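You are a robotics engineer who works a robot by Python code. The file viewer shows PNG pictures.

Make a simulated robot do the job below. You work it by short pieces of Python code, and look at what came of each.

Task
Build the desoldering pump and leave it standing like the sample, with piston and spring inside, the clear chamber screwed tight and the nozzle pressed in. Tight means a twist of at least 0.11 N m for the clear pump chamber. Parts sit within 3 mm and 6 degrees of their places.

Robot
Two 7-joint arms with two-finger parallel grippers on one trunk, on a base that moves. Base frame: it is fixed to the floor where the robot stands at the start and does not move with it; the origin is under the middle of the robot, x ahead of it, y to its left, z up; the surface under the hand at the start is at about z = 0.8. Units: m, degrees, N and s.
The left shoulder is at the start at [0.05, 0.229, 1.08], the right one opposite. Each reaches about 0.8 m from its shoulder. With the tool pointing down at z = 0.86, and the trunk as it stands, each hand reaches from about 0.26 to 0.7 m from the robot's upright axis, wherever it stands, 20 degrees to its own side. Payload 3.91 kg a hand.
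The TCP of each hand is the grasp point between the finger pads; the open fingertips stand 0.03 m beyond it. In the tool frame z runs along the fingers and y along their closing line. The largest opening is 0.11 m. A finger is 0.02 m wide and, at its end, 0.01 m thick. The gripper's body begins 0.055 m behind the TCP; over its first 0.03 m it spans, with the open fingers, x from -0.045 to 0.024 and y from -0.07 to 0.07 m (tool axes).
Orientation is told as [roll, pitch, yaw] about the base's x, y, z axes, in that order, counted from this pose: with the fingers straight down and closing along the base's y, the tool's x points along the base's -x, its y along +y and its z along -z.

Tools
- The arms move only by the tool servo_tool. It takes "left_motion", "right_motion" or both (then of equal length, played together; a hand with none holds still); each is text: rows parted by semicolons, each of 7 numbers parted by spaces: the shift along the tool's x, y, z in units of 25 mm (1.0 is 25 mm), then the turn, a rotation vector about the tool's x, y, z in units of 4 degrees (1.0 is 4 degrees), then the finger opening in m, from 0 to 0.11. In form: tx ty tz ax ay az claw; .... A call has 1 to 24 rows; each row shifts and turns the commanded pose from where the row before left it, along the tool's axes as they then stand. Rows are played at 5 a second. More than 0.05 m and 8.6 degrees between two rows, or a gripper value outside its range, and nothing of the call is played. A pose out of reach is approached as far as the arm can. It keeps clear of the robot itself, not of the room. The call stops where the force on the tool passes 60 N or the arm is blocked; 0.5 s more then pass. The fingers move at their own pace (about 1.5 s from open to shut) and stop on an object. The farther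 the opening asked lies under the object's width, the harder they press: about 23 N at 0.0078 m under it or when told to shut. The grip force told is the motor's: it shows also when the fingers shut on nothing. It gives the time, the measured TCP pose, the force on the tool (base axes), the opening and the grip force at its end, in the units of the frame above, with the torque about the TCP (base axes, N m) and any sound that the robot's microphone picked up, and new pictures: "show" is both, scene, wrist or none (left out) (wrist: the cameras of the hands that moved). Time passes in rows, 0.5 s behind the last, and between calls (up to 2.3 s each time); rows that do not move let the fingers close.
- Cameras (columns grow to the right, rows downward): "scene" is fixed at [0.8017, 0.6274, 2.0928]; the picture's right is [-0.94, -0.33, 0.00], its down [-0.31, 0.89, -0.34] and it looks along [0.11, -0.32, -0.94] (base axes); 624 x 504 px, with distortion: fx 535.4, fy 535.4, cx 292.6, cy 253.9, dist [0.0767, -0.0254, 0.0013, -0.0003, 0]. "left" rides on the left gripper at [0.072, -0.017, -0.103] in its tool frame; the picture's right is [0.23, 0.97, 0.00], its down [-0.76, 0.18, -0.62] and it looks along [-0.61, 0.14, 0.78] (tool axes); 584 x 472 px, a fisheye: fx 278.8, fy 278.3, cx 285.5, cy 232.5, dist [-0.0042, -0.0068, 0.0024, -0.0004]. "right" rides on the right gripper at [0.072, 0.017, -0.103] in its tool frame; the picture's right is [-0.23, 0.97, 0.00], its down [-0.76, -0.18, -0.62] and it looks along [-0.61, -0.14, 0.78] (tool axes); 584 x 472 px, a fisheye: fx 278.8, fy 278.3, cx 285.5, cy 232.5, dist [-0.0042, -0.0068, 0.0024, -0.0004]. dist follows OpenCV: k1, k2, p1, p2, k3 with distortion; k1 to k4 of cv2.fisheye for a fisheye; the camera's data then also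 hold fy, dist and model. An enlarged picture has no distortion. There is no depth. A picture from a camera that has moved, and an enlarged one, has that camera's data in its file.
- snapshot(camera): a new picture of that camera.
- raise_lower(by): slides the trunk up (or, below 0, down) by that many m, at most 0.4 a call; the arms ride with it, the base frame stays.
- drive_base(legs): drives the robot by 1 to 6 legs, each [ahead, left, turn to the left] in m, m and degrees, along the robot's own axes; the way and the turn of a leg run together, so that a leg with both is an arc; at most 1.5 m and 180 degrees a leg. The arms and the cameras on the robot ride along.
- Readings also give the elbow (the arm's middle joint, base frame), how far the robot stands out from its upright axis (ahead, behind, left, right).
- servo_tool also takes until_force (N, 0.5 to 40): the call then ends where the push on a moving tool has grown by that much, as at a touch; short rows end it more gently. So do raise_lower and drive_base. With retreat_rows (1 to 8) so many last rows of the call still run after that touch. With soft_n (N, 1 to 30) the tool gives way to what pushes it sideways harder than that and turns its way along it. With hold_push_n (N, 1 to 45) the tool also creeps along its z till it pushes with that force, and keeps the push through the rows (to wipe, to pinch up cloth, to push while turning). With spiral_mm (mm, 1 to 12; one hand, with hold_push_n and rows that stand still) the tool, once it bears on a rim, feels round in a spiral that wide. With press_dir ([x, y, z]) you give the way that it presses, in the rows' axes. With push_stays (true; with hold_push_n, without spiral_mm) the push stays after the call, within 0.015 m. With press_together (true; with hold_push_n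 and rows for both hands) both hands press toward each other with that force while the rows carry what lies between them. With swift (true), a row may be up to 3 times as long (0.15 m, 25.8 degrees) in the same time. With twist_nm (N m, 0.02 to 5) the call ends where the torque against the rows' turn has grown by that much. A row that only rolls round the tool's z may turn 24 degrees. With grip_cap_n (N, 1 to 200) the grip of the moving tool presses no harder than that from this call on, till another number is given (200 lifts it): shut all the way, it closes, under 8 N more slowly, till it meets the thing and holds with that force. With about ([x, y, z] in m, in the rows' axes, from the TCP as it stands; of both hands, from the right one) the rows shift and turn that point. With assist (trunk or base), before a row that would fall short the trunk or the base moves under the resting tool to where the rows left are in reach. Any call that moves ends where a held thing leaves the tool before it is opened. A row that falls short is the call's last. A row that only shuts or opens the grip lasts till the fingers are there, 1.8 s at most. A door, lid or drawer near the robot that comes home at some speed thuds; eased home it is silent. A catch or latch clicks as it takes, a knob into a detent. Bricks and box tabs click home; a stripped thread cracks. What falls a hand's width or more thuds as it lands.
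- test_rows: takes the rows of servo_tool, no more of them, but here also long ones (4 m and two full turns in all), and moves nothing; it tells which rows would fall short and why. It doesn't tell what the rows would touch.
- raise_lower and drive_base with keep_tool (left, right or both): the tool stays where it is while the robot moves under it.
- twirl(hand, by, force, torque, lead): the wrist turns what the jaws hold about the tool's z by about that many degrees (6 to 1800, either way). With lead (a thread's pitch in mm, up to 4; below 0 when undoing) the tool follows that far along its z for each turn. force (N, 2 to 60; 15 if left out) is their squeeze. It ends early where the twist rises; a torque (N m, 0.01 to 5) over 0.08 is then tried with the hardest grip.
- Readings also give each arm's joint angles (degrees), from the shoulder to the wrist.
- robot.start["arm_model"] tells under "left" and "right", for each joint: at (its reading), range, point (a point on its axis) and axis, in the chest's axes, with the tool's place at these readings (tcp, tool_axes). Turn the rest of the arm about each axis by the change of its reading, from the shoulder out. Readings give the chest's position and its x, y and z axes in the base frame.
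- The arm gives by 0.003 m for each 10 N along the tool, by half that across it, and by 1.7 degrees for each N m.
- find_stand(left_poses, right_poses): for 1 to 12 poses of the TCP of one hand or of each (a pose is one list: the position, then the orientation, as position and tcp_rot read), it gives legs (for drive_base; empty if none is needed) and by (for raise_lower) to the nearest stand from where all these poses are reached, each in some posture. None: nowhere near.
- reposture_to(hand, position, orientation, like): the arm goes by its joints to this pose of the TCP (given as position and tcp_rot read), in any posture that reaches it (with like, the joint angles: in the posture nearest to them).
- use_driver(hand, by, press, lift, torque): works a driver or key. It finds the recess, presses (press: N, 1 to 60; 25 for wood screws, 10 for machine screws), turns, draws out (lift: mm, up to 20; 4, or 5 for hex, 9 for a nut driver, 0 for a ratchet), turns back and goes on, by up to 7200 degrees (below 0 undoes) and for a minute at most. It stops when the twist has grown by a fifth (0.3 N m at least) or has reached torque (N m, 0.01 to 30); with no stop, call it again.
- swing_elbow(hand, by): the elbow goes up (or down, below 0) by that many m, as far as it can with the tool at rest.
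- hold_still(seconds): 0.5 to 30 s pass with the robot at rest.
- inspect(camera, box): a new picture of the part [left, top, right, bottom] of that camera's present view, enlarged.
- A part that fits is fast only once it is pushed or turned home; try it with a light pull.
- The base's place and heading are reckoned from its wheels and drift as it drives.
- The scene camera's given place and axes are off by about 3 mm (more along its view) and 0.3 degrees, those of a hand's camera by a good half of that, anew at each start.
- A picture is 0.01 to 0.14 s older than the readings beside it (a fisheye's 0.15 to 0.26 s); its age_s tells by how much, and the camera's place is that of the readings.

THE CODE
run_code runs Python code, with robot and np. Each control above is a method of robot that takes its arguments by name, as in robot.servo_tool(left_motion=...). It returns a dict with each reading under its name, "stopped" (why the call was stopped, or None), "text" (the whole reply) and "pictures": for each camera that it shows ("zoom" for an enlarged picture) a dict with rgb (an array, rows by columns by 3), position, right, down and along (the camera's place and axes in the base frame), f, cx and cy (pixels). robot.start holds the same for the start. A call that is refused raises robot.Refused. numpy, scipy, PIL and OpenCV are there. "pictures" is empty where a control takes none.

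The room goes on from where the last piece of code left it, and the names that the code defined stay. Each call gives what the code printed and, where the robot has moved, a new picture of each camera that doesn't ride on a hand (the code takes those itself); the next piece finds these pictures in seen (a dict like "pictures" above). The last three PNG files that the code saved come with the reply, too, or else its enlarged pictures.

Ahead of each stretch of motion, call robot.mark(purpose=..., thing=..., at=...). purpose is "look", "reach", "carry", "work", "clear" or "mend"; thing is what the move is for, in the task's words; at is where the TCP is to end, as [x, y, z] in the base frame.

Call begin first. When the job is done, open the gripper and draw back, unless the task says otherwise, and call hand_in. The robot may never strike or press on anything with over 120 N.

Request:
begin()

```text
The code runs in /workdir/runs/start0.
t: 0.0
left_position: [0.4637, 0.1276, 1.0771]
left_tcp_rot: [0.0, 0.1, 0.0]
left_wrist_force: [-0.7, -0.6, 0.3]
left_wrist_torque: [-0.06, -0.02, 0.0]
left_gripper_width: 0.1097
left_gripper_force: 0.1
left_joint angles: [100.1, 28.3, -69.6, 88.3, 99.0, -115.2, 63.7]
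left_elbow: [0.3256, 0.3599, 1.1368]
right_position: [0.5143, -0.2583, 1.097]
right_tcp_rot: [0.0, 0.0, -0.2]
right_wrist_force: [-0.5, 0.3, -0.2]
right_wrist_torque: [0.02, 0.03, -0.01]
right_gripper_width: 0.11
right_gripper_force: 0.0
right_joint angles: [106.7, 39.3, -77.9, 74.4, -82.9, 115.2, -141.8]
right_elbow: [0.29, -0.412, 1.1549]
trunk travel left (down, up): [-0.3, 0.203]
robot x, y, heading: [0.0006, 0.0016, 0.2]
stands out: [0.563, 0.295, 0.43, 0.478]
chest position: [0.0001, 0.0003, 1.0808]
chest axes: [[1.0, 0.0, 0.0], [0.0, 1.0, 0.0], [0.0, 0.0, 1.0]]
at 0 s; pictures: scene
```

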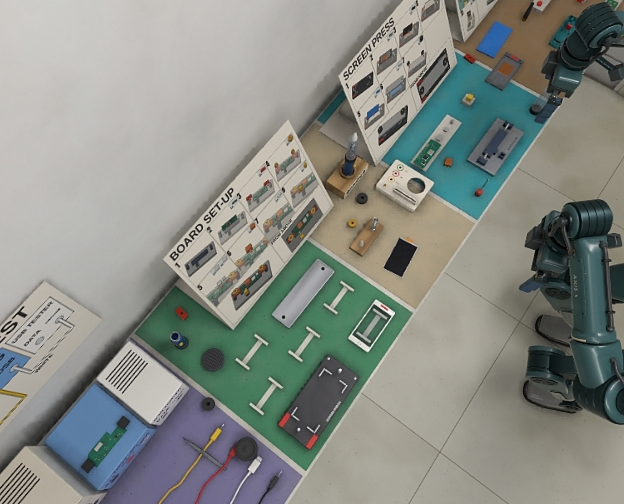

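```python
import numpy as np, json
from PIL import Image
print({k:(v if k not in('pictures',) else list(v.keys())) for k,v in robot.start.items()})
r=robot.inspect(camera="scene", box=[300,110,460,290])
print(r['text'])
z=r['pictures']['zoom']; print({k:v for k,v in z.items() if k!='rgb'}, z['rgb'].shape)
Image.fromarray(z['rgb']).save('z0.png')
for c in ['left','right']:
    r=robot.snapshot(camera=c)
    p=r['pictures'][c]; print({k:v for k,v in p.items() if k!='rgb'})
    Image.fromarray(p['rgb']).save(c+'0.png')
```

```text
{'stopped': None, 'text': 't: 0.0\nleft_position: [0.4637, 0.1276, 1.0771]\nleft_tcp_rot: [0.0, 0.1, 0.0]\nleft_wrist_force: [-0.7, -0.6, 0.3]\nleft_wrist_torque: [-0.06, -0.02, 0.0]\nleft_gripper_width: 0.1097\nleft_gripper_force: 0.1\nleft_joint angles: [100.1, 28.3, -69.6, 88.3, 99.0, -115.2, 63.7]\nleft_elbow: [0.3256, 0.3599, 1.1368]\nright_position: [0.5143, -0.2583, 1.097]\nright_tcp_rot: [0.0, 0.0, -0.2]\nright_wrist_force: [-0.5, 0.3, -0.2]\nright_wrist_torque: [0.02, 0.03, -0.01]\nright_gripper_width: 0.11\nright_gripper_force: 0.0\nright_joint angles: [106.7, 39.3, -77.9, 74.4, -82.9, 115.2, -141.8]\nright_elbow: [0.29, -0.412, 1.1549]\ntrunk travel left (down, up): [-0.3, 0.203]\nrobot x, y, heading: [0.0006, 0.0016, 0.2]\nstands out: [0.563, 0.295, 0.43, 0.478]\nchest position: [0.0001, 0.0003, 1.0808]\nchest axes: [[1.0, 0.0, 0.0], [0.0, 1.0, 0.0], [0.0, 0.0, 1.0]]', 't': 0.0, 'left_position': [0.4637, 0.1276, 1.0771], 'left_tcp_rot': [0.0, 0.1, 0.0], 'left_wrist_force': [-0.7, -0.6, 0.3], 'left_wrist_torque': [-0.06, -0.02, 0.0], 'left_gripper_width': 0.1097, 'left_gripper_force': 0.1, 'left_joint angles': [100.1, 28.3, -69.6, 88.3, 99.0, -115.2, 63.7], 'left_elbow': [0.3256, 0.3599, 1.1368], 'right_position': [0.5143, -0.2583, 1.097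], 'right_tcp_rot': [0.0, 0.0, -0.2], 'right_wrist_force': [-0.5, 0.3, -0.2], 'right_wrist_torque': [0.02, 0.03, -0.01], 'right_gripper_width': 0.11, 'right_gripper_force': 0.0, 'right_joint angles': [106.7, 39.3, -77.9, 74.4, -82.9, 115.2, -141.8], 'right_elbow': [0.29, -0.412, 1.1549], 'trunk travel left (down, up)': [-0.3, 0.203], 'robot x, y, heading': [0.0006, 0.0016, 0.2], 'stands out': [0.563, 0.295, 0.43, 0.478], 'chest position': [0.0001, 0.0003, 1.0808], 'chest axes': [[1.0, 0.0, 0.0], [0.0, 1.0, 0.0], [0.0, 0.0, 1.0]], 'pictures': ['scene', 'right', 'left'], 'arm_model': {'left': {'at': [100.09, 28.31, -69.61, 88.35, 99.03, -115.17, 63.68], 'range': [[-66.0, 170.0], [-23.0, 147.0], [-147.0, 147.0], [2.0, 144.0], [-164.0, 164.0], [-115.0, 115.0], [-172.0, 172.0]], 'point': [[0.05, 0.1646, 0.0], [0.05, 0.229, 0.0], [0.1306, 0.2731, 0.0143], [0.3262, 0.3595, 0.0562], [0.3819, 0.2916, 0.0999], [0.4638, 0.1261, 0.1866], [0.4638, 0.1261, 0.1316]], 'axis': [[0.0, -1.0, 0.0], [-0.1751, 0.0, 0.9845], [-0.8668, -0.4742, -0.1542], [0.3268, -0.3068, -0.8939], [-0.4014, 0.8112, -0.4252], [-0.8963, -0.4435, 0.0001], [0.0001, -0.0001, 1.0]], 'slides': [False, False, False, False, False, False, False], 'tcp': [0.4638, 0.1261, -0.0034], 'tool_axes': [[-1.0, -0.0001, 0.0001], [-0.0001, 1.0, 0.0001], [-0.0001, 0.0001, -1.0]]}, 'right': {'at': [106.68, 39.3, -77.85, 74.45, -82.86, 115.16, -141.77], 'range': [[-66.0, 170.0], [-23.0, 147.0], [-147.0, 147.0], [2.0, 144.0], [-164.0, 164.0], [-115.0, 115.0], [-172.0, 172.0]], 'point': [[0.05, -0.1646, 0.0], [0.05, -0.229, 0.0], [0.1189, -0.2879, 0.0207], [0.2904, -0.4102, 0.0764], [0.3702, -0.3728, 0.1195], [0.5155, -0.2588, 0.2062], [0.5155, -0.2588, 0.1512]], 'axis': [[0.0, -1.0, 0.0], [0.287, 0.0, -0.9579], [0.7412, -0.6334, 0.2221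], [-0.4083, -0.1629, 0.8982], [0.712, 0.5589, 0.425], [-0.6176, 0.7865, 0.0002], [-0.0003, 0.0, -1.0]], 'slides': [False, False, False, False, False, False, False], 'tcp': [0.5154, -0.2588, 0.0162], 'tool_axes': [[-1.0, 0.0016, 0.0003], [0.0016, 1.0, 0.0], [-0.0003, 0.0, -1.0]]}}}
2.81 times; it has an f, cx and cy of its own
{'position': array([0.8017, 0.6274, 2.0928]), 'right': array([-0.9432, -0.3323,  0.    ]), 'down': array([-0.3128,  0.8877, -0.338 ]), 'along': array([ 0.1123, -0.3188, -0.9411]), 'f': 1502.0, 'cx': 68.4, 'cy': 401.7, 'age_s': 0.083} (503, 624, 3)
{'position': array([0.3909, 0.1106, 1.1813]), 'right': array([-0.2269,  0.9739, -0.0011]), 'down': array([0.7617, 0.1783, 0.6229]), 'along': array([ 0.6068,  0.1405, -0.7823]), 'f': 278.8, 'cx': 285.5, 'cy': 232.5, 'fy': 278.3, 'dist': array([-0.0042, -0.0068,  0.0024, -0.0004]), 'model': 'fisheye', 'age_s': 0.22}
{'position': array([ 0.4428, -0.2419,  1.1997]), 'right': array([ 2.278e-01,  9.737e-01, -7.000e-04]), 'down': array([ 0.7621, -0.1778,  0.6225]), 'along': array([ 0.6061, -0.1424, -0.7826]), 'f': 278.8, 'cx': 285.5, 'cy': 232.5, 'fy': 278.3, 'dist': array([-0.0042, -0.0068,  0.0024, -0.0004]), 'model': 'fisheye', 'age_s': 0.207}
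at 0 s; pictures: z0.png, left0.png, right0.png
```

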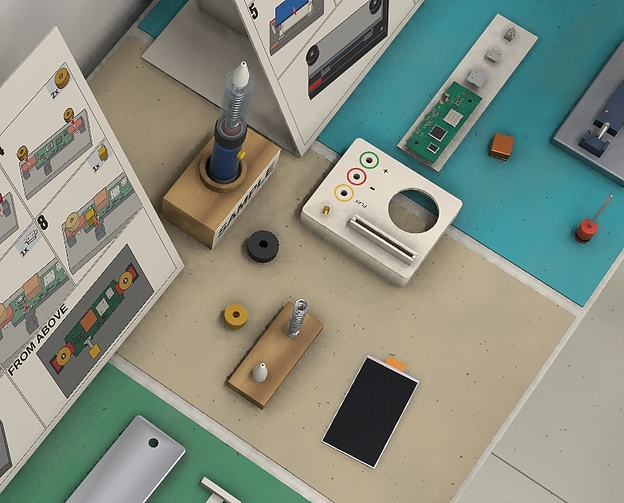

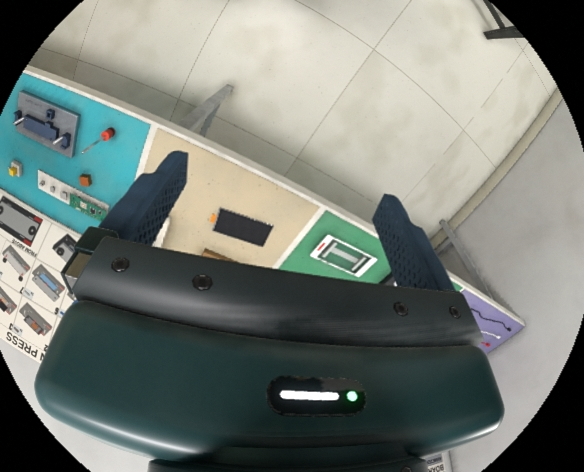

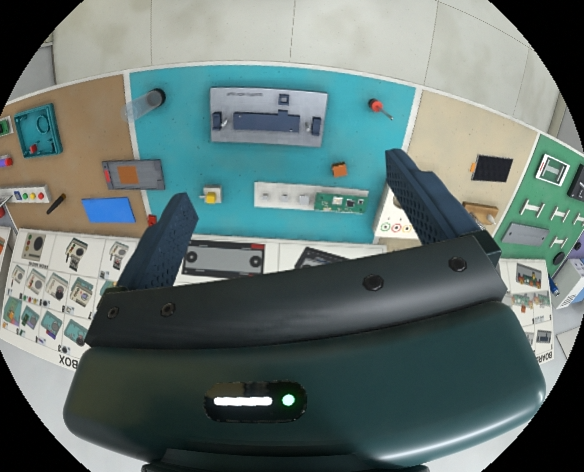

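```python
def zoom(cam, box, name):
    r=robot.inspect(camera=cam, box=box)
    z=r['pictures']['zoom']; Image.fromarray(z['rgb']).save(name+'.png'); print(r['text'], {k:v for k,v in z.items() if k!='rgb'})
    return z
Z={}
Z['sample']=zoom('scene',[305,120,409,204],'za')
Z['blue']=zoom('scene',[135,295,239,379],'zb')
Z['tray']=zoom('scene',[320,190,424,274],'zc')
```

```text
6.02 times; it has an f, cx and cy of its own {'position': array([0.8017, 0.6274, 2.0928]), 'right': array([-0.9432, -0.3323,  0.    ]), 'down': array([-0.3128,  0.8877, -0.338 ]), 'along': array([ 0.1123, -0.3188, -0.9411]), 'f': 3221.5, 'cx': -74.1, 'cy': 802.3, 'age_s': 0.083}
6.01 times; it has an f, cx and cy of its own {'position': array([0.8017, 0.6274, 2.0928]), 'right': array([-0.9432, -0.3323,  0.    ]), 'down': array([-0.3128,  0.8877, -0.338 ]), 'along': array([ 0.1123, -0.3188, -0.9411]), 'f': 3218.2, 'cx': 942.3, 'cy': -244.8, 'age_s': 0.083}
5.99 times; it has an f, cx and cy of its own {'position': array([0.8017, 0.6274, 2.0928]), 'right': array([-0.9432, -0.3323,  0.    ]), 'down': array([-0.3128,  0.8877, -0.338 ]), 'along': array([ 0.1123, -0.3188, -0.9411]), 'f': 3208.7, 'cx': -162.1, 'cy': 382.7, 'age_s': 0.083}
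at 0 s; pictures: za.png, zb.png, zc.png
```

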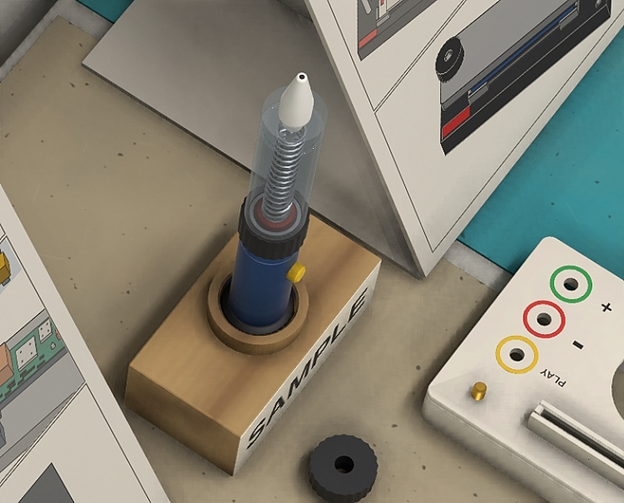

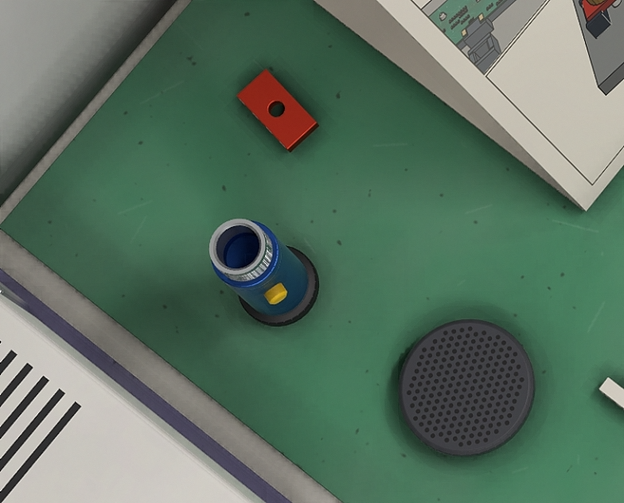

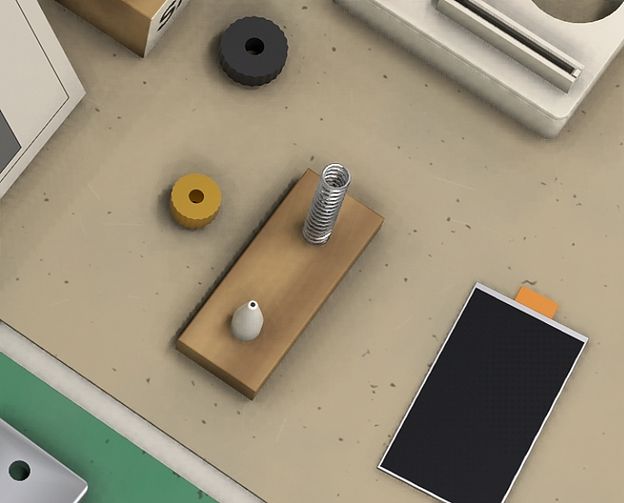

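```python
Z['teal']=zoom('scene',[470,20,600,150],'za')
Z['tubeR']=zoom('right',[100,60,200,140],'zb')
Z['purple']=zoom('scene',[160,370,310,500],'zc')
```

```text
3.93 times; it has an f, cx and cy of its own {'position': array([0.8017, 0.6274, 2.0928]), 'right': array([-0.9432, -0.3323,  0.    ]), 'down': array([-0.3128,  0.8877, -0.338 ]), 'along': array([ 0.1123, -0.3188, -0.9411]), 'f': 2104.5, 'cx': -621.2, 'cy': 902.9, 'age_s': 0.083}
3.36 times; it has an f, cx and cy of its own {'position': array([ 0.4428, -0.2419,  1.1997]), 'right': array([ 2.278e-01,  9.737e-01, -7.000e-04]), 'down': array([ 0.7621, -0.1778,  0.6225]), 'along': array([ 0.6061, -0.1424, -0.7826]), 'f': 937.9, 'cx': 893.0, 'cy': 875.6, 'age_s': 0.207}
3.96 times; it has an f, cx and cy of its own {'position': array([0.8017, 0.6274, 2.0928]), 'right': array([-0.9432, -0.3323,  0.    ]), 'down': array([-0.3128,  0.8877, -0.338 ]), 'along': array([ 0.1123, -0.3188, -0.9411]), 'f': 2119.6, 'cx': 537.8, 'cy': -455.5, 'age_s': 0.083}
at 0 s; pictures: za.png, zb.png, zc.png
```

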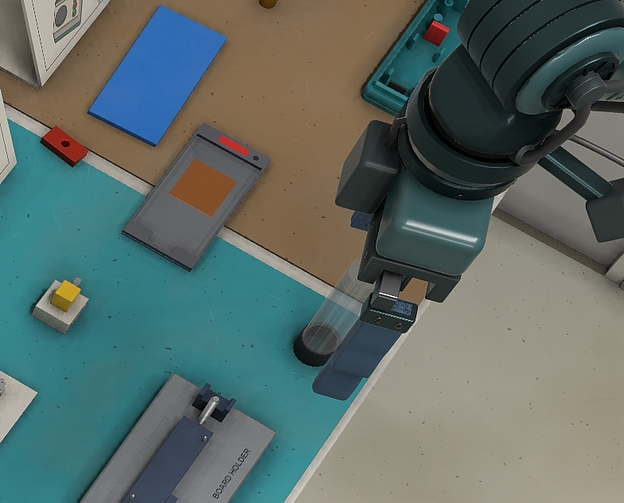

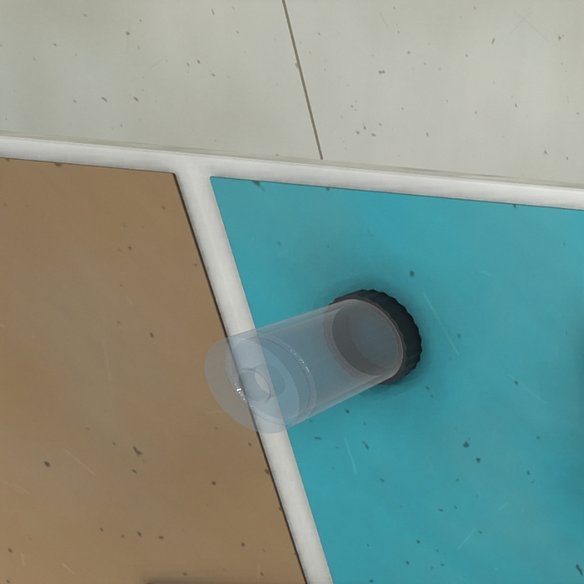

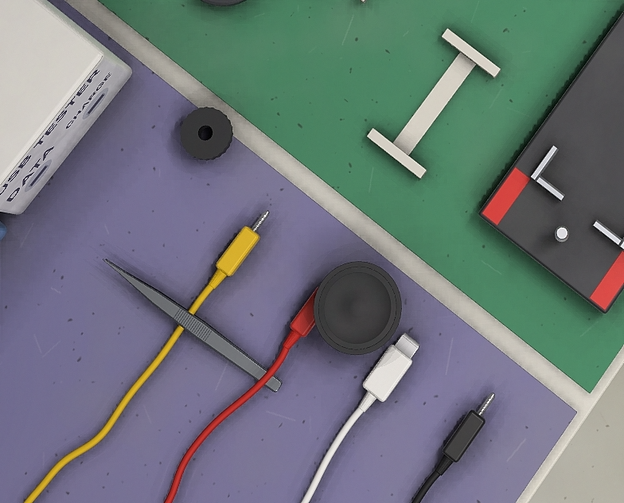

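```python
Z['piston']=zoom('scene',[450,160,510,210],'za')
Z['pistonR']=zoom('right',[350,80,410,135],'zb')
Z['pistonL']=zoom('left',[70,110,130,165],'zc')
```

```text
10.13 times; it has an f, cx and cy of its own {'position': array([0.8017, 0.6274, 2.0928]), 'right': array([-0.9432, -0.3323,  0.    ]), 'down': array([-0.3128,  0.8877, -0.338 ]), 'along': array([ 0.1123, -0.3188, -0.9411]), 'f': 5421.1, 'cx': -1566.6, 'cy': 943.8, 'age_s': 0.083}
7.07 times; it has an f, cx and cy of its own {'position': array([ 0.4428, -0.2419,  1.1997]), 'right': array([ 2.278e-01,  9.737e-01, -7.000e-04]), 'down': array([ 0.7621, -0.1778,  0.6225]), 'along': array([ 0.6061, -0.1424, -0.7826]), 'f': 1971.1, 'cx': -485.0, 'cy': 1315.2, 'age_s': 0.207}
4.71 times; it has an f, cx and cy of its own {'position': array([0.3909, 0.1106, 1.1813]), 'right': array([-0.2269,  0.9739, -0.0011]), 'down': array([0.7617, 0.1783, 0.6229]), 'along': array([ 0.6068,  0.1405, -0.7823]), 'f': 1314.1, 'cx': 1425.5, 'cy': 880.8, 'age_s': 0.22}
at 0 s; pictures: za.png, zb.png, zc.png
```

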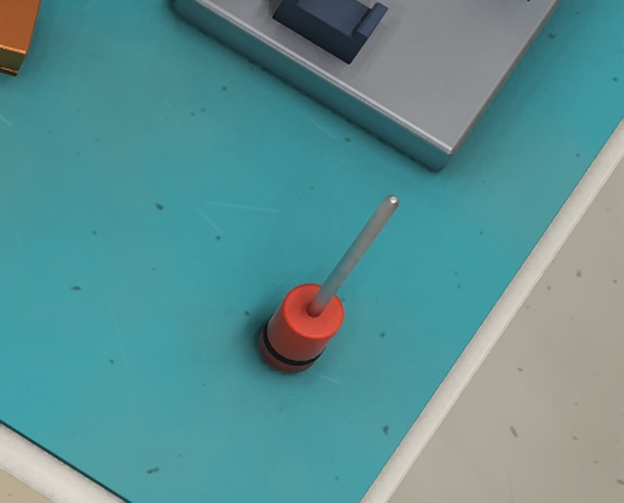

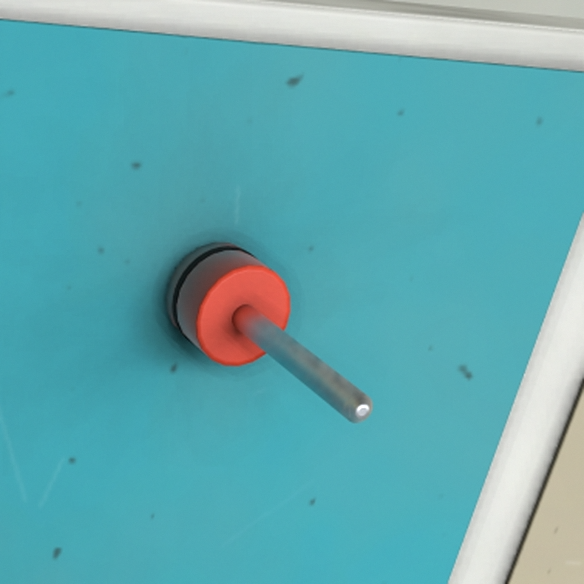

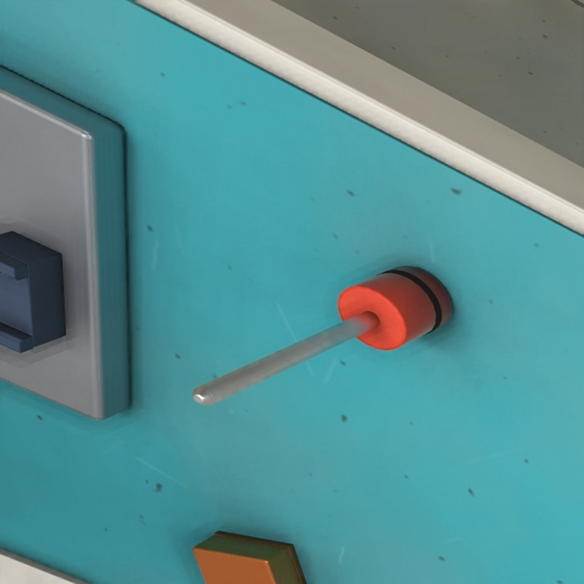

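```python
Z['s2']=zoom('scene',[330,128,376,170],'za')
Z['b2']=zoom('scene',[160,322,200,356],'zb')
Z['t2']=zoom('scene',[345,210,395,260],'zc')
```

```text
12.03 times; it has an f, cx and cy of its own {'position': array([0.8017, 0.6274, 2.0928]), 'right': array([-0.9432, -0.3323,  0.    ]), 'down': array([-0.3128,  0.8877, -0.338 ]), 'along': array([ 0.1123, -0.3188, -0.9411]), 'f': 6442.9, 'cx': -412.2, 'cy': 1510.0, 'age_s': 0.083}
14.83 times; it has an f, cx and cy of its own {'position': array([0.8017, 0.6274, 2.0928]), 'right': array([-0.9432, -0.3323,  0.    ]), 'down': array([-0.3128,  0.8877, -0.338 ]), 'along': array([ 0.1123, -0.3188, -0.9411]), 'f': 7939.4, 'cx': 1971.6, 'cy': -1002.5, 'age_s': 0.083}
10.07 times; it has an f, cx and cy of its own {'position': array([0.8017, 0.6274, 2.0928]), 'right': array([-0.9432, -0.3323,  0.    ]), 'down': array([-0.3128,  0.8877, -0.338 ]), 'along': array([ 0.1123, -0.3188, -0.9411]), 'f': 5394.0, 'cx': -466.0, 'cy': 442.0, 'age_s': 0.083}
at 0 s; pictures: za.png, zb.png, zc.png
```

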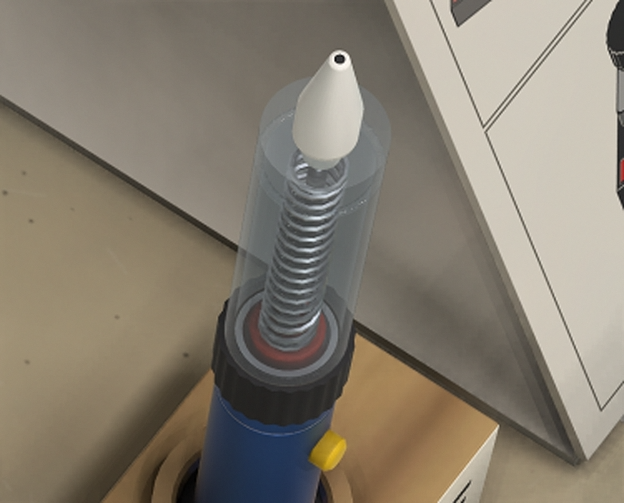

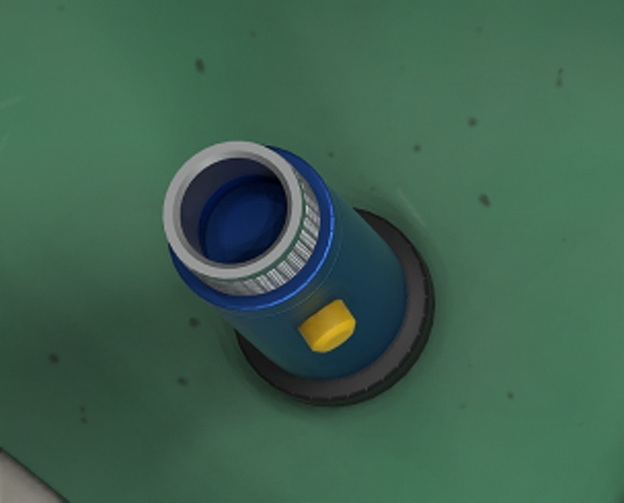

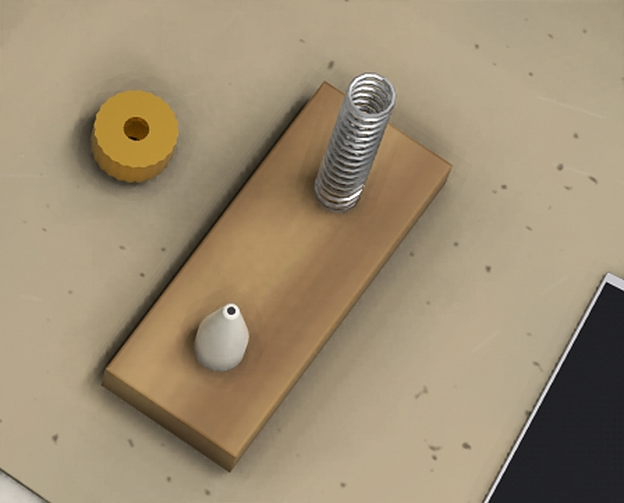

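```python
import cv2
from scipy.spatial.transform import Rotation as Rot
def ray(p,u,v):
    if p.get('model')=='fisheye':
        K=np.array([[p['f'],0,p['cx']],[0,p['fy'],p['cy']],[0,0,1.]])
        x,y=cv2.fisheye.undistortPoints(np.array([[[u,v]]],float),K,np.array(p['dist'],float))[0,0]
    elif 'dist' in p:
        K=np.array([[p['f'],0,p['cx']],[0,p['fy'],p['cy']],[0,0,1.]])
        x,y=cv2.undistortPoints(np.array([[[u,v]]],float),K,np.array(p['dist'],float))[0,0]
    else:
        x,y=(u-p['cx'])/p['f'],(v-p['cy'])/p['f']
    d=x*np.array(p['right'])+y*np.array(p['down'])+np.array(p['along'])
    return np.array(p['position'],float), d/np.linalg.norm(d)
def onz(p,u,v,z):
    o,d=ray(p,u,v); return o+d*(z-o[2])/d[2]
def tri(obs):
    A=np.zeros((3,3));b=np.zeros(3);rs=[]
    for p,u,v in obs:
        o,d=ray(p,u,v);M=np.eye(3)-np.outer(d,d);A+=M;b+=M@o;rs.append((o,M))
    X=np.linalg.solve(A,b)
    return X,[round(float(np.linalg.norm(M@(X-o))),4) for o,M in rs]
def proj(p,X):
    X=np.atleast_2d(np.array(X,float))-p['position']
    c=np.stack([X@p['right'],X@p['down'],X@p['along']],1)
    if p.get('model')=='fisheye':
        K=np.array([[p['f'],0,p['cx']],[0,p['fy'],p['cy']],[0,0,1.]])
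        return cv2.fisheye.projectPoints(c[None],np.zeros(3),np.zeros(3),K,np.array(p['dist'],float))[0][0]
    if 'dist' in p:
        K=np.array([[p['f'],0,p['cx']],[0,p['fy'],p['cy']],[0,0,1.]])
        return cv2.projectPoints(c,np.zeros(3),np.zeros(3),K,np.array(p['dist'],float))[0][:,0]
    return np.stack([p['f']*c[:,0]/c[:,2]+p['cx'],p['f']*c[:,1]/c[:,2]+p['cy']],1)
np.set_printoptions(precision=4,suppress=True)
print('rod tip',tri([(Z['piston'],393,201),(Z['pistonR'],362,409),(Z['pistonL'],201,398)]))
print('rod tip RL',tri([(Z['pistonR'],362,409),(Z['pistonL'],201,398)]))
print('piston top',tri([(Z['piston'],315,310),(Z['pistonR'],244,316),(Z['pistonL'],371,319)]))
print('piston top RL',tri([(Z['pistonR'],244,316),(Z['pistonL'],371,319)]))
print('speck',tri([(Z['piston'],153,470),(Z['pistonR'],465,372),(Z['pistonL'],456,190)]))
print('speck',tri([(Z['piston'],514,431),(Z['pistonR'],294,81)]))
print('speck',tri([(Z['piston'],386,429),(Z['pistonR'],294,81),(Z['pistonL'],456,190)]))
print('body top z .88',onz(Z['b2'],235,210,.88),'base',onz(Z['b2'],335,306,.8))
print('spring',onz(Z['t2'],338,190,.815),'nozzle',onz(Z['t2'],222,345,.815))
print('tube',onz(Z['teal'],316,345,.8),onz(Z['tubeR'],375,338,.8))
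print('sample', onz(Z['sample'],258,310,.84))
```

```text
rod tip (array([ 0.5496, -0.1346,  0.8805]), [0.0021, 0.0012, 0.0023])
rod tip RL (array([ 0.5489, -0.1355,  0.8826]), [0.0011, 0.0011])
piston top (array([ 0.5493, -0.1348,  0.8192]), [0.002, 0.0012, 0.0023])
piston top RL (array([ 0.5487, -0.1356,  0.8215]), [0.0012, 0.0012])
speck (array([ 0.5547, -0.1013,  0.7978]), [0.0235, 0.0204, 0.0401])
speck (array([ 0.5035, -0.1217,  0.8178]), [0.0117, 0.0117])
speck (array([ 0.5193, -0.1202,  0.7966]), [0.0019, 0.0012, 0.0021])
body top z .88 [1.1326 0.4923 0.88  ] base [1.1326 0.4925 0.8   ]
spring [0.7828 0.0615 0.815 ] nozzle [0.7984 0.112  0.815 ]
tube [ 0.4604 -0.4386  0.8   ] [ 0.458  -0.4448  0.8   ]
sample [ 0.8903 -0.061   0.84  ]
at 0 s; pictures: none, as the robot has not moved
```

```python
S0=robot.snapshot(camera='scene')['pictures']['scene']
def ortho(p,x0,x1,y0,y1,z,res,name,grid=0.1):
    # picture: up = +x, left = +y
    xs=np.arange(x1,x0,-res);ys=np.arange(y1,y0,-res)
    X,Y=np.meshgrid(xs,ys,indexing='ij')
    uv=proj(p,np.stack([X.ravel(),Y.ravel(),np.full(X.size,z)],1)).reshape(X.shape+(2,)).astype(np.float32)
    im=cv2.remap(p['rgb'],uv[...,0],uv[...,1],cv2.INTER_CUBIC)
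    im=np.ascontiguousarray(im)
    for x in np.arange(np.ceil(x0/grid)*grid,x1,grid):
        r=int((x1-x)/res);cv2.line(im,(0,r),(12,r),(255,0,0),1);cv2.putText(im,'%.2f'%x,(14,r+4),0,.35,(255,0,0),1)
        for y in np.arange(np.ceil(y0/grid)*grid,y1,grid):
            cv2.circle(im,(int((y1-y)/res),r),1,(255,0,255),-1)
    for y in np.arange(np.ceil(y0/grid)*grid,y1,grid):
        c=int((y1-y)/res);cv2.line(im,(c,0),(c,12),(255,0,0),1);cv2.putText(im,'%.1f'%y,(c-10,24),0,.35,(255,0,0),1)
    Image.fromarray(im).save(name+'.png')
ortho(S0,0.1,1.5,-0.7,1.1,.8,0.0016,'map')
for uv in [(300,478),(414,312),(476,222),(545,120)]: print(onz(S0,*uv,.8))
```

```text
[0.7661 0.679  0.8   ]
[0.6241 0.2333 0.8   ]
[ 0.5356 -0.0523  0.8   ]
[ 0.4287 -0.4138  0.8   ]
at 0 s; pictures: map.png
```

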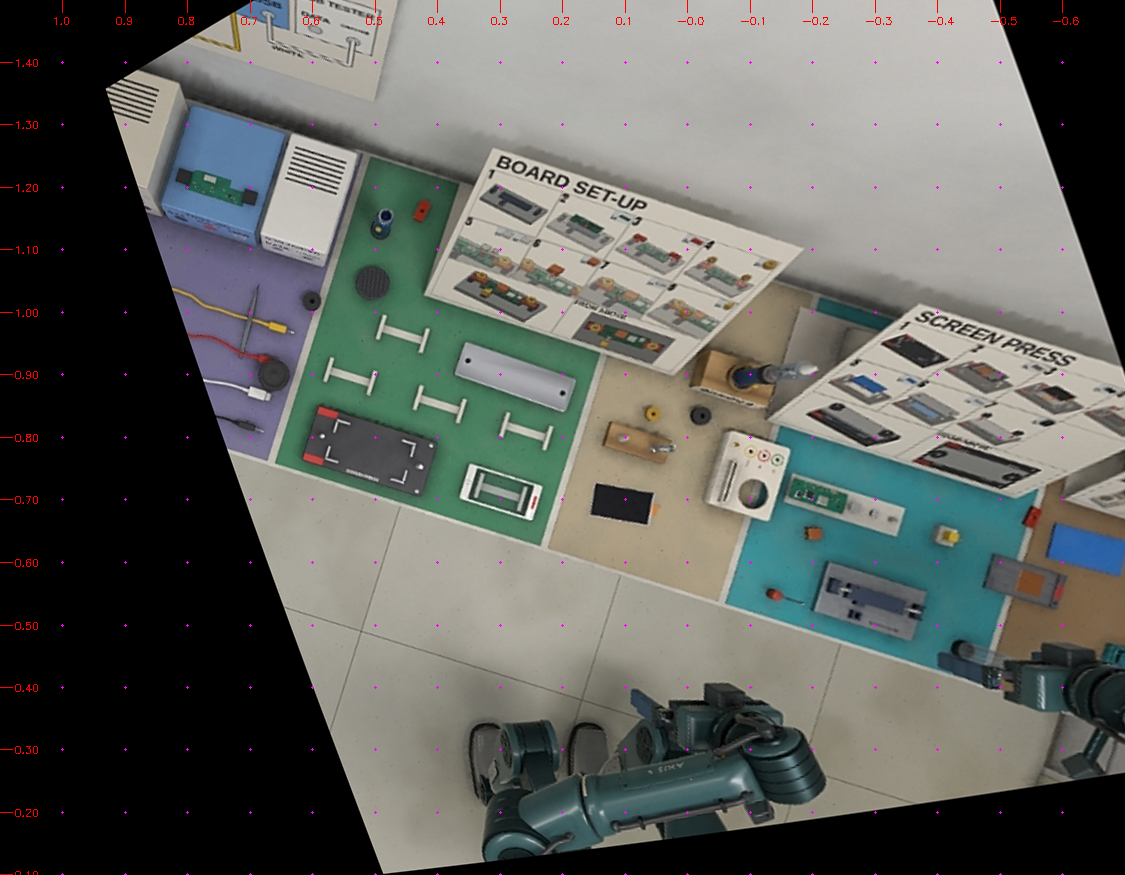

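```python
Z['rh']=zoom('scene',[510,0,624,130],'za')
Z['lh']=zoom('scene',[490,190,624,430],'zb')
Z['around']=zoom('scene',[90,220,290,420],'zc')
L0=robot.start['pictures']['left'];R0=robot.start['pictures']['right']
th=np.radians(-17.16);U=np.array([np.cos(th),np.sin(th),0]);V=np.array([-np.sin(th),np.cos(th),0]);EZ=np.array([0,0,1.])
def uv(X): return np.array([X@U,X@V,X[2]])
def W(u,v,z): return u*U+v*V+z*EZ
print('cam R in rh',proj(Z['rh'],R0['position']),'tcp',proj(Z['rh'],robot.start['right_position']))
print('cam L in lh',proj(Z['lh'],L0['position']),'tcp',proj(Z['lh'],robot.start['left_position']))
print('leg',uv(onz(L0,230,88,0)),uv(onz(L0,443,222,0)))
print('wheels',onz(S0,522,392,.05),onz(S0,535,325,.05))
for n,X in dict(body=[1.1326,.4924,.8],spring=[.7828,.0615,.8],noz=[.7984,.112,.8],pist=[.549,-.135,.8],ch=[.459,-.442,.8]).items(): print(n,uv(np.array(X)))
```

```text
3.95 times; it has an f, cx and cy of its own {'position': array([0.8017, 0.6274, 2.0928]), 'right': array([-0.9432, -0.3323,  0.    ]), 'down': array([-0.3128,  0.8877, -0.338 ]), 'along': array([ 0.1123, -0.3188, -0.9411]), 'f': 2115.5, 'cx': -660.7, 'cy': 981.0, 'age_s': 0.083}
2.13 times; it has an f, cx and cy of its own {'position': array([0.8017, 0.6274, 2.0928]), 'right': array([-0.9432, -0.3323,  0.    ]), 'down': array([-0.3128,  0.8877, -0.338 ]), 'along': array([ 0.1123, -0.3188, -0.9411]), 'f': 1139.8, 'cx': -68.2, 'cy': 134.8, 'age_s': 0.083}
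2.53 times; it has an f, cx and cy of its own {'position': array([0.8017, 0.6274, 2.0928]), 'right': array([-0.9432, -0.3323,  0.    ]), 'down': array([-0.3128,  0.8877, -0.338 ]), 'along': array([ 0.1123, -0.3188, -0.9411]), 'f': 1355.8, 'cx': 569.0, 'cy': 85.8, 'age_s': 0.083}
cam R in rh [[571.2669 278.9013]] tcp [[346.7602 339.9589]]
cam L in lh [[584.557  108.9113]] tcp [[444.8378 140.4718]]
leg [0.6072 0.1084 0.    ] [0.6169 1.455  0.    ]
wheels [0.0771 0.1618 0.05  ] [ 0.0778 -0.1007  0.05  ]
body [0.9369 0.8046 0.8   ]
spring [0.7298 0.2897 0.8   ]
noz [0.7298 0.3426 0.8   ]
pist [0.5644 0.033  0.8   ]
ch [ 0.569  -0.2869  0.8   ]
at 0 s; pictures: za.png, zb.png, zc.png
```

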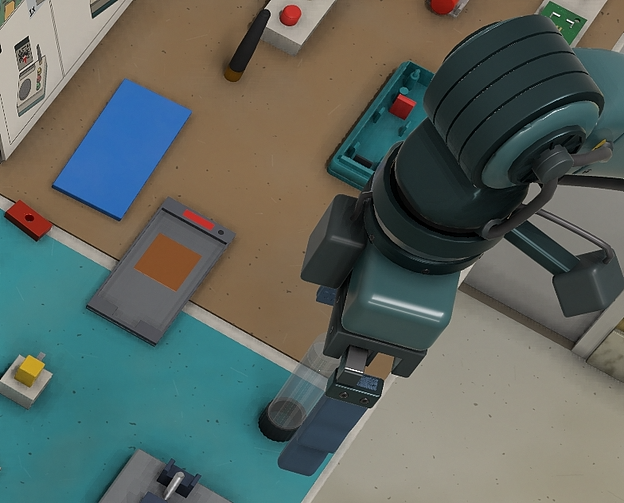

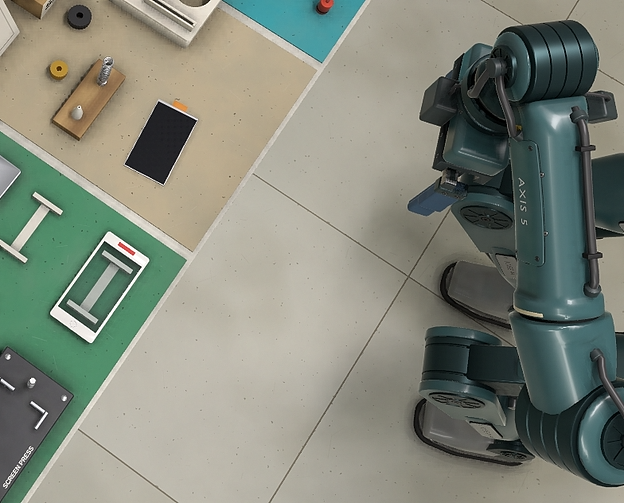

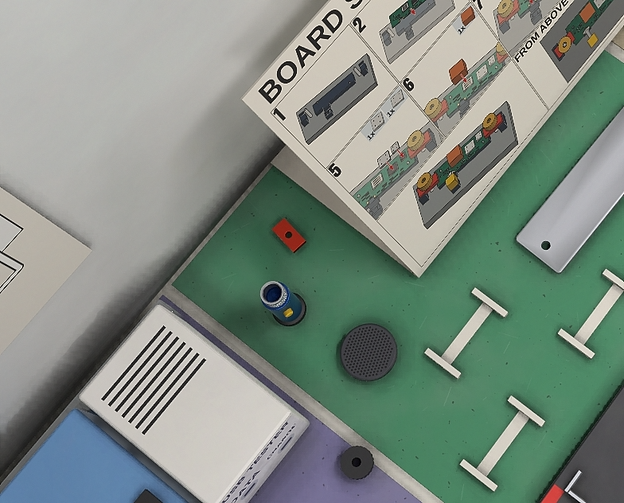

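```python
A=Z['around']
print('sign front-left foot',uv(onz(A,418,277,.8)),'back-left foot',uv(onz(A,272,161,.8)))
for z in (.95,1.0,1.05): print('sign top',uv(onz(A,243,97,z)))
print('box bottom front right',uv(onz(A,309,424,.8)))
for z in (.84,.86,.88): print('box top fr',uv(onz(A,291,413,z)),'top back r',uv(onz(A,160,303,z)))
print('disc',uv(onz(A,369,352,.81)))
# heights by vertical line fit
def height(p,base,u,v):
    o,d=ray(p,u,v); t=((base[:2]-o[:2])@d[:2])/(d[:2]@d[:2]); X=o+t*d; return X[2],np.linalg.norm(X[:2]-base[:2])
for zt in (.797,.8):
    b=onz(Z['b2'],335.5,306,zt+.002);print('body',b,uv(b),height(Z['b2'],b,235,210))
    b=onz(Z['tubeR'],375,338,zt);print('tube',b,height(Z['tubeR'],b,252,385))
    b=onz(Z['teal'],315.5,346,zt);print('tube scene',b)
print('btn',[uv(onz(Z['b2'],331,332,z)) for z in (.85,.855,.86)])
AM=robot.start['arm_model']
def fk(side,q,chest=np.zeros(3),Rc=np.eye(3),full=False):
    m=AM[side];R=np.eye(3);t=np.zeros(3);pts=[]
    for i in range(7):
        a=np.array(m['axis'][i]);a=a/np.linalg.norm(a);p=np.array(m['point'][i])
        pts.append(R@p+t)
        Ri=Rot.from_rotvec(a*np.radians(q[i]-m['at'][i])).as_matrix()
        t=R@(p-Ri@p)+t;R=R@Ri
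    P=Rc@(R@np.array(m['tcp'])+t)+chest;T=Rc@R@np.array(m['tool_axes']).T
    return (P,T,[Rc@p+chest for p in pts]) if full else (P,T)
T0=np.diag([-1.,1,-1])
def rpy2T(rpy): return Rot.from_euler('xyz',rpy,degrees=True).as_matrix()@T0
def T2rpy(T): return Rot.from_matrix(T@T0.T).as_euler('xyz',degrees=True)
from scipy.optimize import least_squares
def ik(side,P,T,q0,chest,Rc,w=0.0005):
    rg=np.array(AM[side]['range']);q0=np.clip(np.array(q0,float),rg[:,0]+.5,rg[:,1]-.5)
    def f(q):
        p,t=fk(side,q,chest,Rc)
        return np.r_[(p-P)*10,Rot.from_matrix(t@T.T).as_rotvec()*2,(q-q0)*w*.1]
    s=least_squares(f,q0,bounds=(rg[:,0],rg[:,1]))
    return s.x,np.linalg.norm(s.fun[:6])
print(fk('left',AM['left']['at'],np.array([0,0,1.0808])))
```

```text
sign front-left foot [0.8577 0.7072 0.8   ] back-left foot [1.0472 0.7026 0.8   ]
sign top [1.0529 0.6883 0.95  ]
sign top [1.0323 0.6948 1.    ]
sign top [1.0116 0.7012 1.05  ]
box bottom front right [0.8526 0.8755 0.8   ]
box top fr [0.8635 0.8766 0.84  ] top back r [1.0263 0.873  0.84  ]
box top fr [0.859  0.8759 0.86  ] top back r [1.0192 0.8724 0.86  ]
box top fr [0.8545 0.8753 0.88  ] top back r [1.0121 0.8718 0.88  ]
disc [0.848  0.7912 0.81  ]
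body [1.1328 0.4924 0.799 ] [0.9371 0.8047 0.799 ] (np.float64(0.8792831840675737), np.float64(0.0001325417467063963))
tube [ 0.4582 -0.4463  0.797 ] (np.float64(0.8828381819628695), np.float64(0.0005561427870758195))
tube scene [ 0.4598 -0.4401  0.797 ]
body [1.1321 0.4927 0.802 ] [0.9363 0.8048 0.802 ] (np.float64(0.8820970273569517), np.float64(0.00013223441540318996))
tube [ 0.458  -0.4448  0.8   ] (np.float64(0.8851987120202605), np.float64(0.000551999682131091))
tube scene [ 0.4606 -0.4376  0.8   ]
btn [array([0.921 , 0.8095, 0.85  ]), array([0.9196, 0.8096, 0.855 ]), array([0.9182, 0.8097, 0.86  ])]
(array([0.4638, 0.1261, 1.0774]), array([[-1.    , -0.0001, -0.0001],
       [-0.0001,  1.    ,  0.0001],
       [ 0.0001,  0.0001, -1.    ]]))
at 0 s; pictures: none, as the robot has not moved
```

```python
def sideT(yaw,tilt):
    y,t=np.radians(yaw),np.radians(tilt)
    z=np.array([np.cos(t)*np.cos(y),np.cos(t)*np.sin(y),-np.sin(t)]);x=np.array([np.sin(t)*np.cos(y),np.sin(t)*np.sin(y),np.cos(t)])
    return np.stack([x,np.cross(z,x),z],1)
def downT(yaw): return rpy2T([0,0,yaw])
ch=np.array([0,0,1.0808]);I=np.eye(3)
bu,bv=0.21,0.36
def loc(u,v,z): return np.array([u-bu,v-bv,z])
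rng=np.random.default_rng(0)
def sols(side,P,T,n=25,chest=ch,Rc=I):
    rg=np.array(AM[side]['range']);out=[]
    for k in range(n):
        q,e=ik(side,P,T,rng.uniform(rg[:,0],rg[:,1]),chest,Rc)
        if e<0.01: out.append(q)
    return out
for nm,P,T in [('pre',loc(.80,.785,.93),sideT(10,22)),('grasp',loc(.93,.803,.846),sideT(10,22)),('work',loc(.60,.19,.846),sideT(-55,22))]:
    print(nm,T2rpy(T))
    for q in sorted(sols('left',P,T,16),key=lambda q:q[4]): print(np.round(q),fk('left',q,ch,I,True)[2][3])
def orthoUV(p,u0,u1,v0,v1,z,res,name,grid=0.05):
    us=np.arange(u1,u0,-res);vs=np.arange(v1,v0,-res)
    Uu,Vv=np.meshgrid(us,vs,indexing='ij')
    X=Uu.ravel()[:,None]*U+Vv.ravel()[:,None]*V+z*EZ
    m=proj(p,X).reshape(Uu.shape+(2,)).astype(np.float32)
    im=np.ascontiguousarray(cv2.remap(p['rgb'],m[...,0],m[...,1],cv2.INTER_CUBIC))
    for x in np.arange(np.ceil(u0/grid)*grid,u1,grid):
        r=int((u1-x)/res);cv2.putText(im,'%.2f'%x,(2,r+4),0,.35,(255,0,0),1)
        for y in np.arange(np.ceil(v0/grid)*grid,v1,grid): cv2.circle(im,(int((v1-y)/res),r),1,(255,0,255),-1)
    for y in np.arange(np.ceil(v0/grid)*grid,v1,grid): cv2.putText(im,'%.2f'%y,(int((v1-y)/res)-14,12),0,.35,(255,0,0),1)
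    Image.fromarray(im).save(name+'.png')
orthoUV(S0,0.48,1.05,-0.35,0.95,.8,0.001,'map')
```

```text
pre [   0.   68. -170.]
[  25.   15.   18.  103. -164.   64.   -7.] [0.1904 0.3177 0.8184]
[  75.   74.  -86.  103. -164.   40.   79.] [0.1496 0.522  1.0546]
[  20.   38.    1.  103. -159.   56.   19.] [0.1534 0.4188 0.8577]
[  30.   63.  -28.  103. -159.   46.   51.] [0.1385 0.5013 0.9605]
[  72.   74.  -83.  103.   16.  -40. -103.] [0.1487 0.5219 1.0506]
[  46.   71.  -51.  103.   19.  -43. -115.] [0.1419 0.5168 1.0086]
[  97.  -23.  114.  103.  163.   63. -104.] [0.3411 0.1247 1.1107]
[  97.  -23.  114.  103.  163.   63. -104.] [0.3411 0.1247 1.1107]
grasp [   0.   68. -170.]
[  65.   47.  -77.   58. -164.   21.   69.] [0.2565 0.4427 0.9904]
[  43.   13.   17.   58. -164.   36.  -19.] [0.2692 0.3044 0.8741]
[  42.   23.   -1.   58. -160.   33.   -2.] [0.255  0.3484 0.8804]
[  46.   36.  -29.   58. -157.   27.   24.] [0.246  0.4028 0.9139]
[ 92.  -1. 133.  58. -18. -35.  62.] [0.3604 0.2381 1.0766]
[ 80.  -8. 107.  58. -11. -38.  84.] [0.3544 0.2068 1.0232]
[ 42.  19.   5.  58.  19. -34. 172.] [0.2591 0.3338 0.8765]
[  48.   39.  -37.   58.   22.  -26. -148.] [0.246  0.4143 0.9267]
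[  96.    4.  145.   58.  160.   32. -130.] [0.3585 0.2611 1.0966]
[  89.   -4.  125.   58.  164.   36. -111.] [0.36   0.2257 1.0612]
work [  0.  68. 125.]
[ 116.  -23. -145.  109.  -10.  -56.  -22.] [0.3088 0.0972 1.1909]
[  37.    9.  -73.  109.    5.  -49. -143.] [0.2423 0.2609 0.8389]
[  8.  -8. -47. 109.   9. -53. 172.] [0.1078 0.1719 0.781 ]
[ -5. -23. -35. 109.  10. -57. 147.] [0.041  0.0973 0.7997]
[ -5. -23. -35. 109.  10. -57. 147.] [0.041  0.0973 0.7997]
at 0 s; pictures: map.png
```

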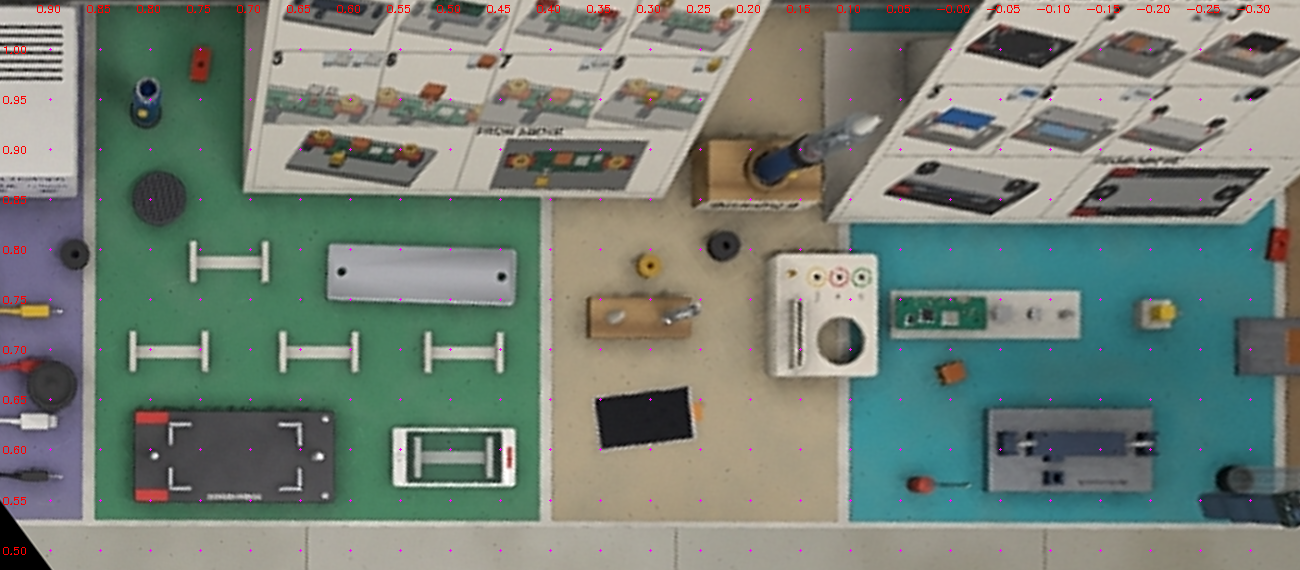

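```python
t2=Z['t2']
# tray height from its near corner
c=onz(t2,231,472,.798);print('tray corner',uv(c),height(t2,c,236,457))
c=onz(t2,101,386,.798);print('tray corner',uv(c),height(t2,c,105,370))
for zb in (.812,.816):
    b=onz(t2,338,190,zb);print('spring',uv(b),height(t2,b,371.5,95))
    b=onz(t2,220,347,zb);print('nozzle',uv(b),height(t2,b,231.5,310.5))
s=Z['sample'];c=onz(s,233,476,.798);print('block',uv(c),height(s,c,238,434))
s2=Z['s2']
for zb in (.845,.85,.855):
    b=onz(s,258,301,zb);print(uv(b),'tip',height(s2,b,340,59),'chtop',height(s2,b,326,139),'neck top',height(s2,b,287,327),'springtop',height(s2,b,320,173),'piston top',height(s2,b,287,329),'btn',height(s2,b,275,410))
qr=AM['right']['at']
for nm,P in [('piston',loc(.564,.033,.895)),('pist up',loc(.564,.033,1.0)),('work',loc(.61,.19,.95)),('work up',loc(.61,.19,1.05)),('spring',loc(.73,.29,.89)),('noz',loc(.73,.343,.85)),('cham',loc(.569,-.287,.88)),('cham up',loc(.569,-.287,1.0))]:
    for yaw in (0,30):
        q,e=ik('right',P,downT(yaw),qr,ch,I);print(nm,yaw,np.round(q),round(e,3),fk('right',q,ch,I,True)[2][3])
for yaw in (-30,-45,-60):
  for q0 in ([60,30,-80,100,10,-50,-110],[80,30,-100,100,10,-50,-90]):
    q,e=ik('left',loc(.605,.195,.846),sideT(yaw,22),q0,ch,I);print(yaw,np.round(q),round(e,3),fk('left',q,ch,I,True)[2][3])
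```

```text
tray corner [0.7106 0.3633 0.798 ] (np.float64(0.8092694857260581), np.float64(0.00011388162339522608))
tray corner [0.7504 0.3638 0.798 ] (np.float64(0.8095812269970581), np.float64(0.00013451075814529878))
spring [0.7302 0.2884 0.812 ] (np.float64(0.87289999916604), np.float64(0.0003206766608433101))
nozzle [0.7303 0.3422 0.812 ] (np.float64(0.8375080282159508), np.float64(0.0001937625878799597))
spring [0.7297 0.2901 0.816 ] (np.float64(0.8767098055396627), np.float64(0.0003196751722086273))
nozzle [0.7298 0.3437 0.816 ] (np.float64(0.8414283654170249), np.float64(0.00019315745799889606))
block [0.8402 0.258  0.798 ] (np.float64(0.839103447774789), np.float64(0.0015580254884741565))
[0.87   0.2033 0.845 ] tip (np.float64(1.0226138468664137), np.float64(0.0003431443866715299)) chtop (np.float64(0.9942017207311566), np.float64(3.849247127615182e-05)) neck top (np.float64(0.9219046070069241), np.float64(0.0002294773457907284)) springtop (np.float64(0.9817485006162905), np.float64(0.00019604229256482575)) piston top (np.float64(0.9211236231302542), np.float64(0.00014853218571044723)) btn (np.float64(0.8878477760220571), np.float64(0.0007234619313231285))
[0.8688 0.2058 0.85  ] tip (np.float64(1.0269021388728796), np.float64(0.0003417693891291147)) chtop (np.float64(0.9986038616161899), np.float64(3.8338229926261784e-05)) neck top (np.float64(0.9265964462159046), np.float64(0.00022855781803872164)) springtop (np.float64(0.9862005422070252), np.float64(0.0001952567408235197)) piston top (np.float64(0.9258185917825614), np.float64(0.00014793700945727955)) btn (np.float64(0.8926760827377889), np.float64(0.0007205629814460035))
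[0.8676 0.2084 0.855 ] tip (np.float64(1.0311904308793451), np.float64(0.0003403943915868096)) chtop (np.float64(1.0030060025012228), np.float64(3.8183988576343185e-05)) neck top (np.float64(0.9312882854248843), np.float64(0.0002276382902867149)) springtop (np.float64(0.9906525837977596), np.float64(0.00019447118908222794)) piston top (np.float64(0.9305135604348682), np.float64(0.0001473418332043607)) btn (np.float64(0.8975043894535202), np.float64(0.0007176640315688642))
piston 0 [  90.   79.  -89.  125.  -90.   91. -134.] 0.0 [ 0.1311 -0.5288  1.0811]
piston 30 [  90.   79.  -89.  125.  -90.   91. -164.] 0.0 [ 0.1311 -0.5288  1.0811]
pist up 0 [ 101.   75.  -80.  120.  -77.  106. -133.] 0.0 [ 0.1446 -0.5241  1.1021]
pist up 30 [ 100.   75.  -79.  121.  -77.  106. -163.] 0.0 [ 0.145 -0.524  1.101]
work 0 [  93.   47.  -82.  115.  -84.   98. -111.] 0.0 [ 0.277  -0.4406  1.0942]
work 30 [  92.   46.  -81.  115.  -84.   99. -141.] 0.0 [ 0.2774 -0.4403  1.0914]
work up 0 [ 104.   44.  -77.  108.  -72.  108. -111.] 0.0 [ 0.2798 -0.4283  1.1437]
work up 30 [ 102.   43.  -75.  108.  -73.  109. -141.] 0.0 [ 0.2831 -0.4267  1.1358]
spring 0 [  87.   20.  -85.   79.  -94.   93. -121.] 0.0 [ 0.3478 -0.3161  1.066 ]
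spring 30 [  87.   20.  -86.   79.  -93.   93. -151.] 0.0 [ 0.3478 -0.3162  1.0674]
noz 0 [  83.   11.  -87.   72.  -97.   89. -119.] 0.0 [ 0.3561 -0.269   1.0463]
noz 30 [  84.   11.  -88.   72.  -96.   89. -149.] 0.0 [ 0.3563 -0.2691  1.0486]
cham 0 [   5.  100.  -19.   87.  -90.   75. -172.] 0.604 [ 0.0646 -0.5355  1.1286]
cham 30 [ -48.  144.  -44.   71. -163.  -54.  -94.] 0.0 [ 0.2409 -0.4223  1.2313]
cham up 0 [ 163.   87. -147.   82.  -95.  104. -172.] 0.704 [ 0.0743 -0.5379  1.1024]
cham up 30 [ -11.  147.  -42.  111.  -92.   17. -172.] 1.407 [ 0.1131 -0.409   1.3259]
-30 [  51.    2.  -91.  107.  -13.  -77. -105.] 0.0 [0.2905 0.2181 0.8845]
-30 [  69.   -1. -105.  107.   -4.  -80.  -86.] 0.0 [0.3368 0.2047 0.9639]
-45 [  54.    9.  -90.  110.   -6.  -59. -112.] 0.0 [0.2987 0.2582 0.897 ]
-45 [  71.    7. -106.  110.   -4.  -61.  -91.] 0.0 [0.3415 0.246  0.9749]
-60 [  59.   15.  -92.  109.    5.  -40. -120.] 0.0 [0.312  0.2881 0.9247]
-60 [  74.   12. -106.  109.   -2.  -40.  -97.] 0.0 [0.3432 0.277  0.9901]
at 0 s; pictures: none, as the robot has not moved
```

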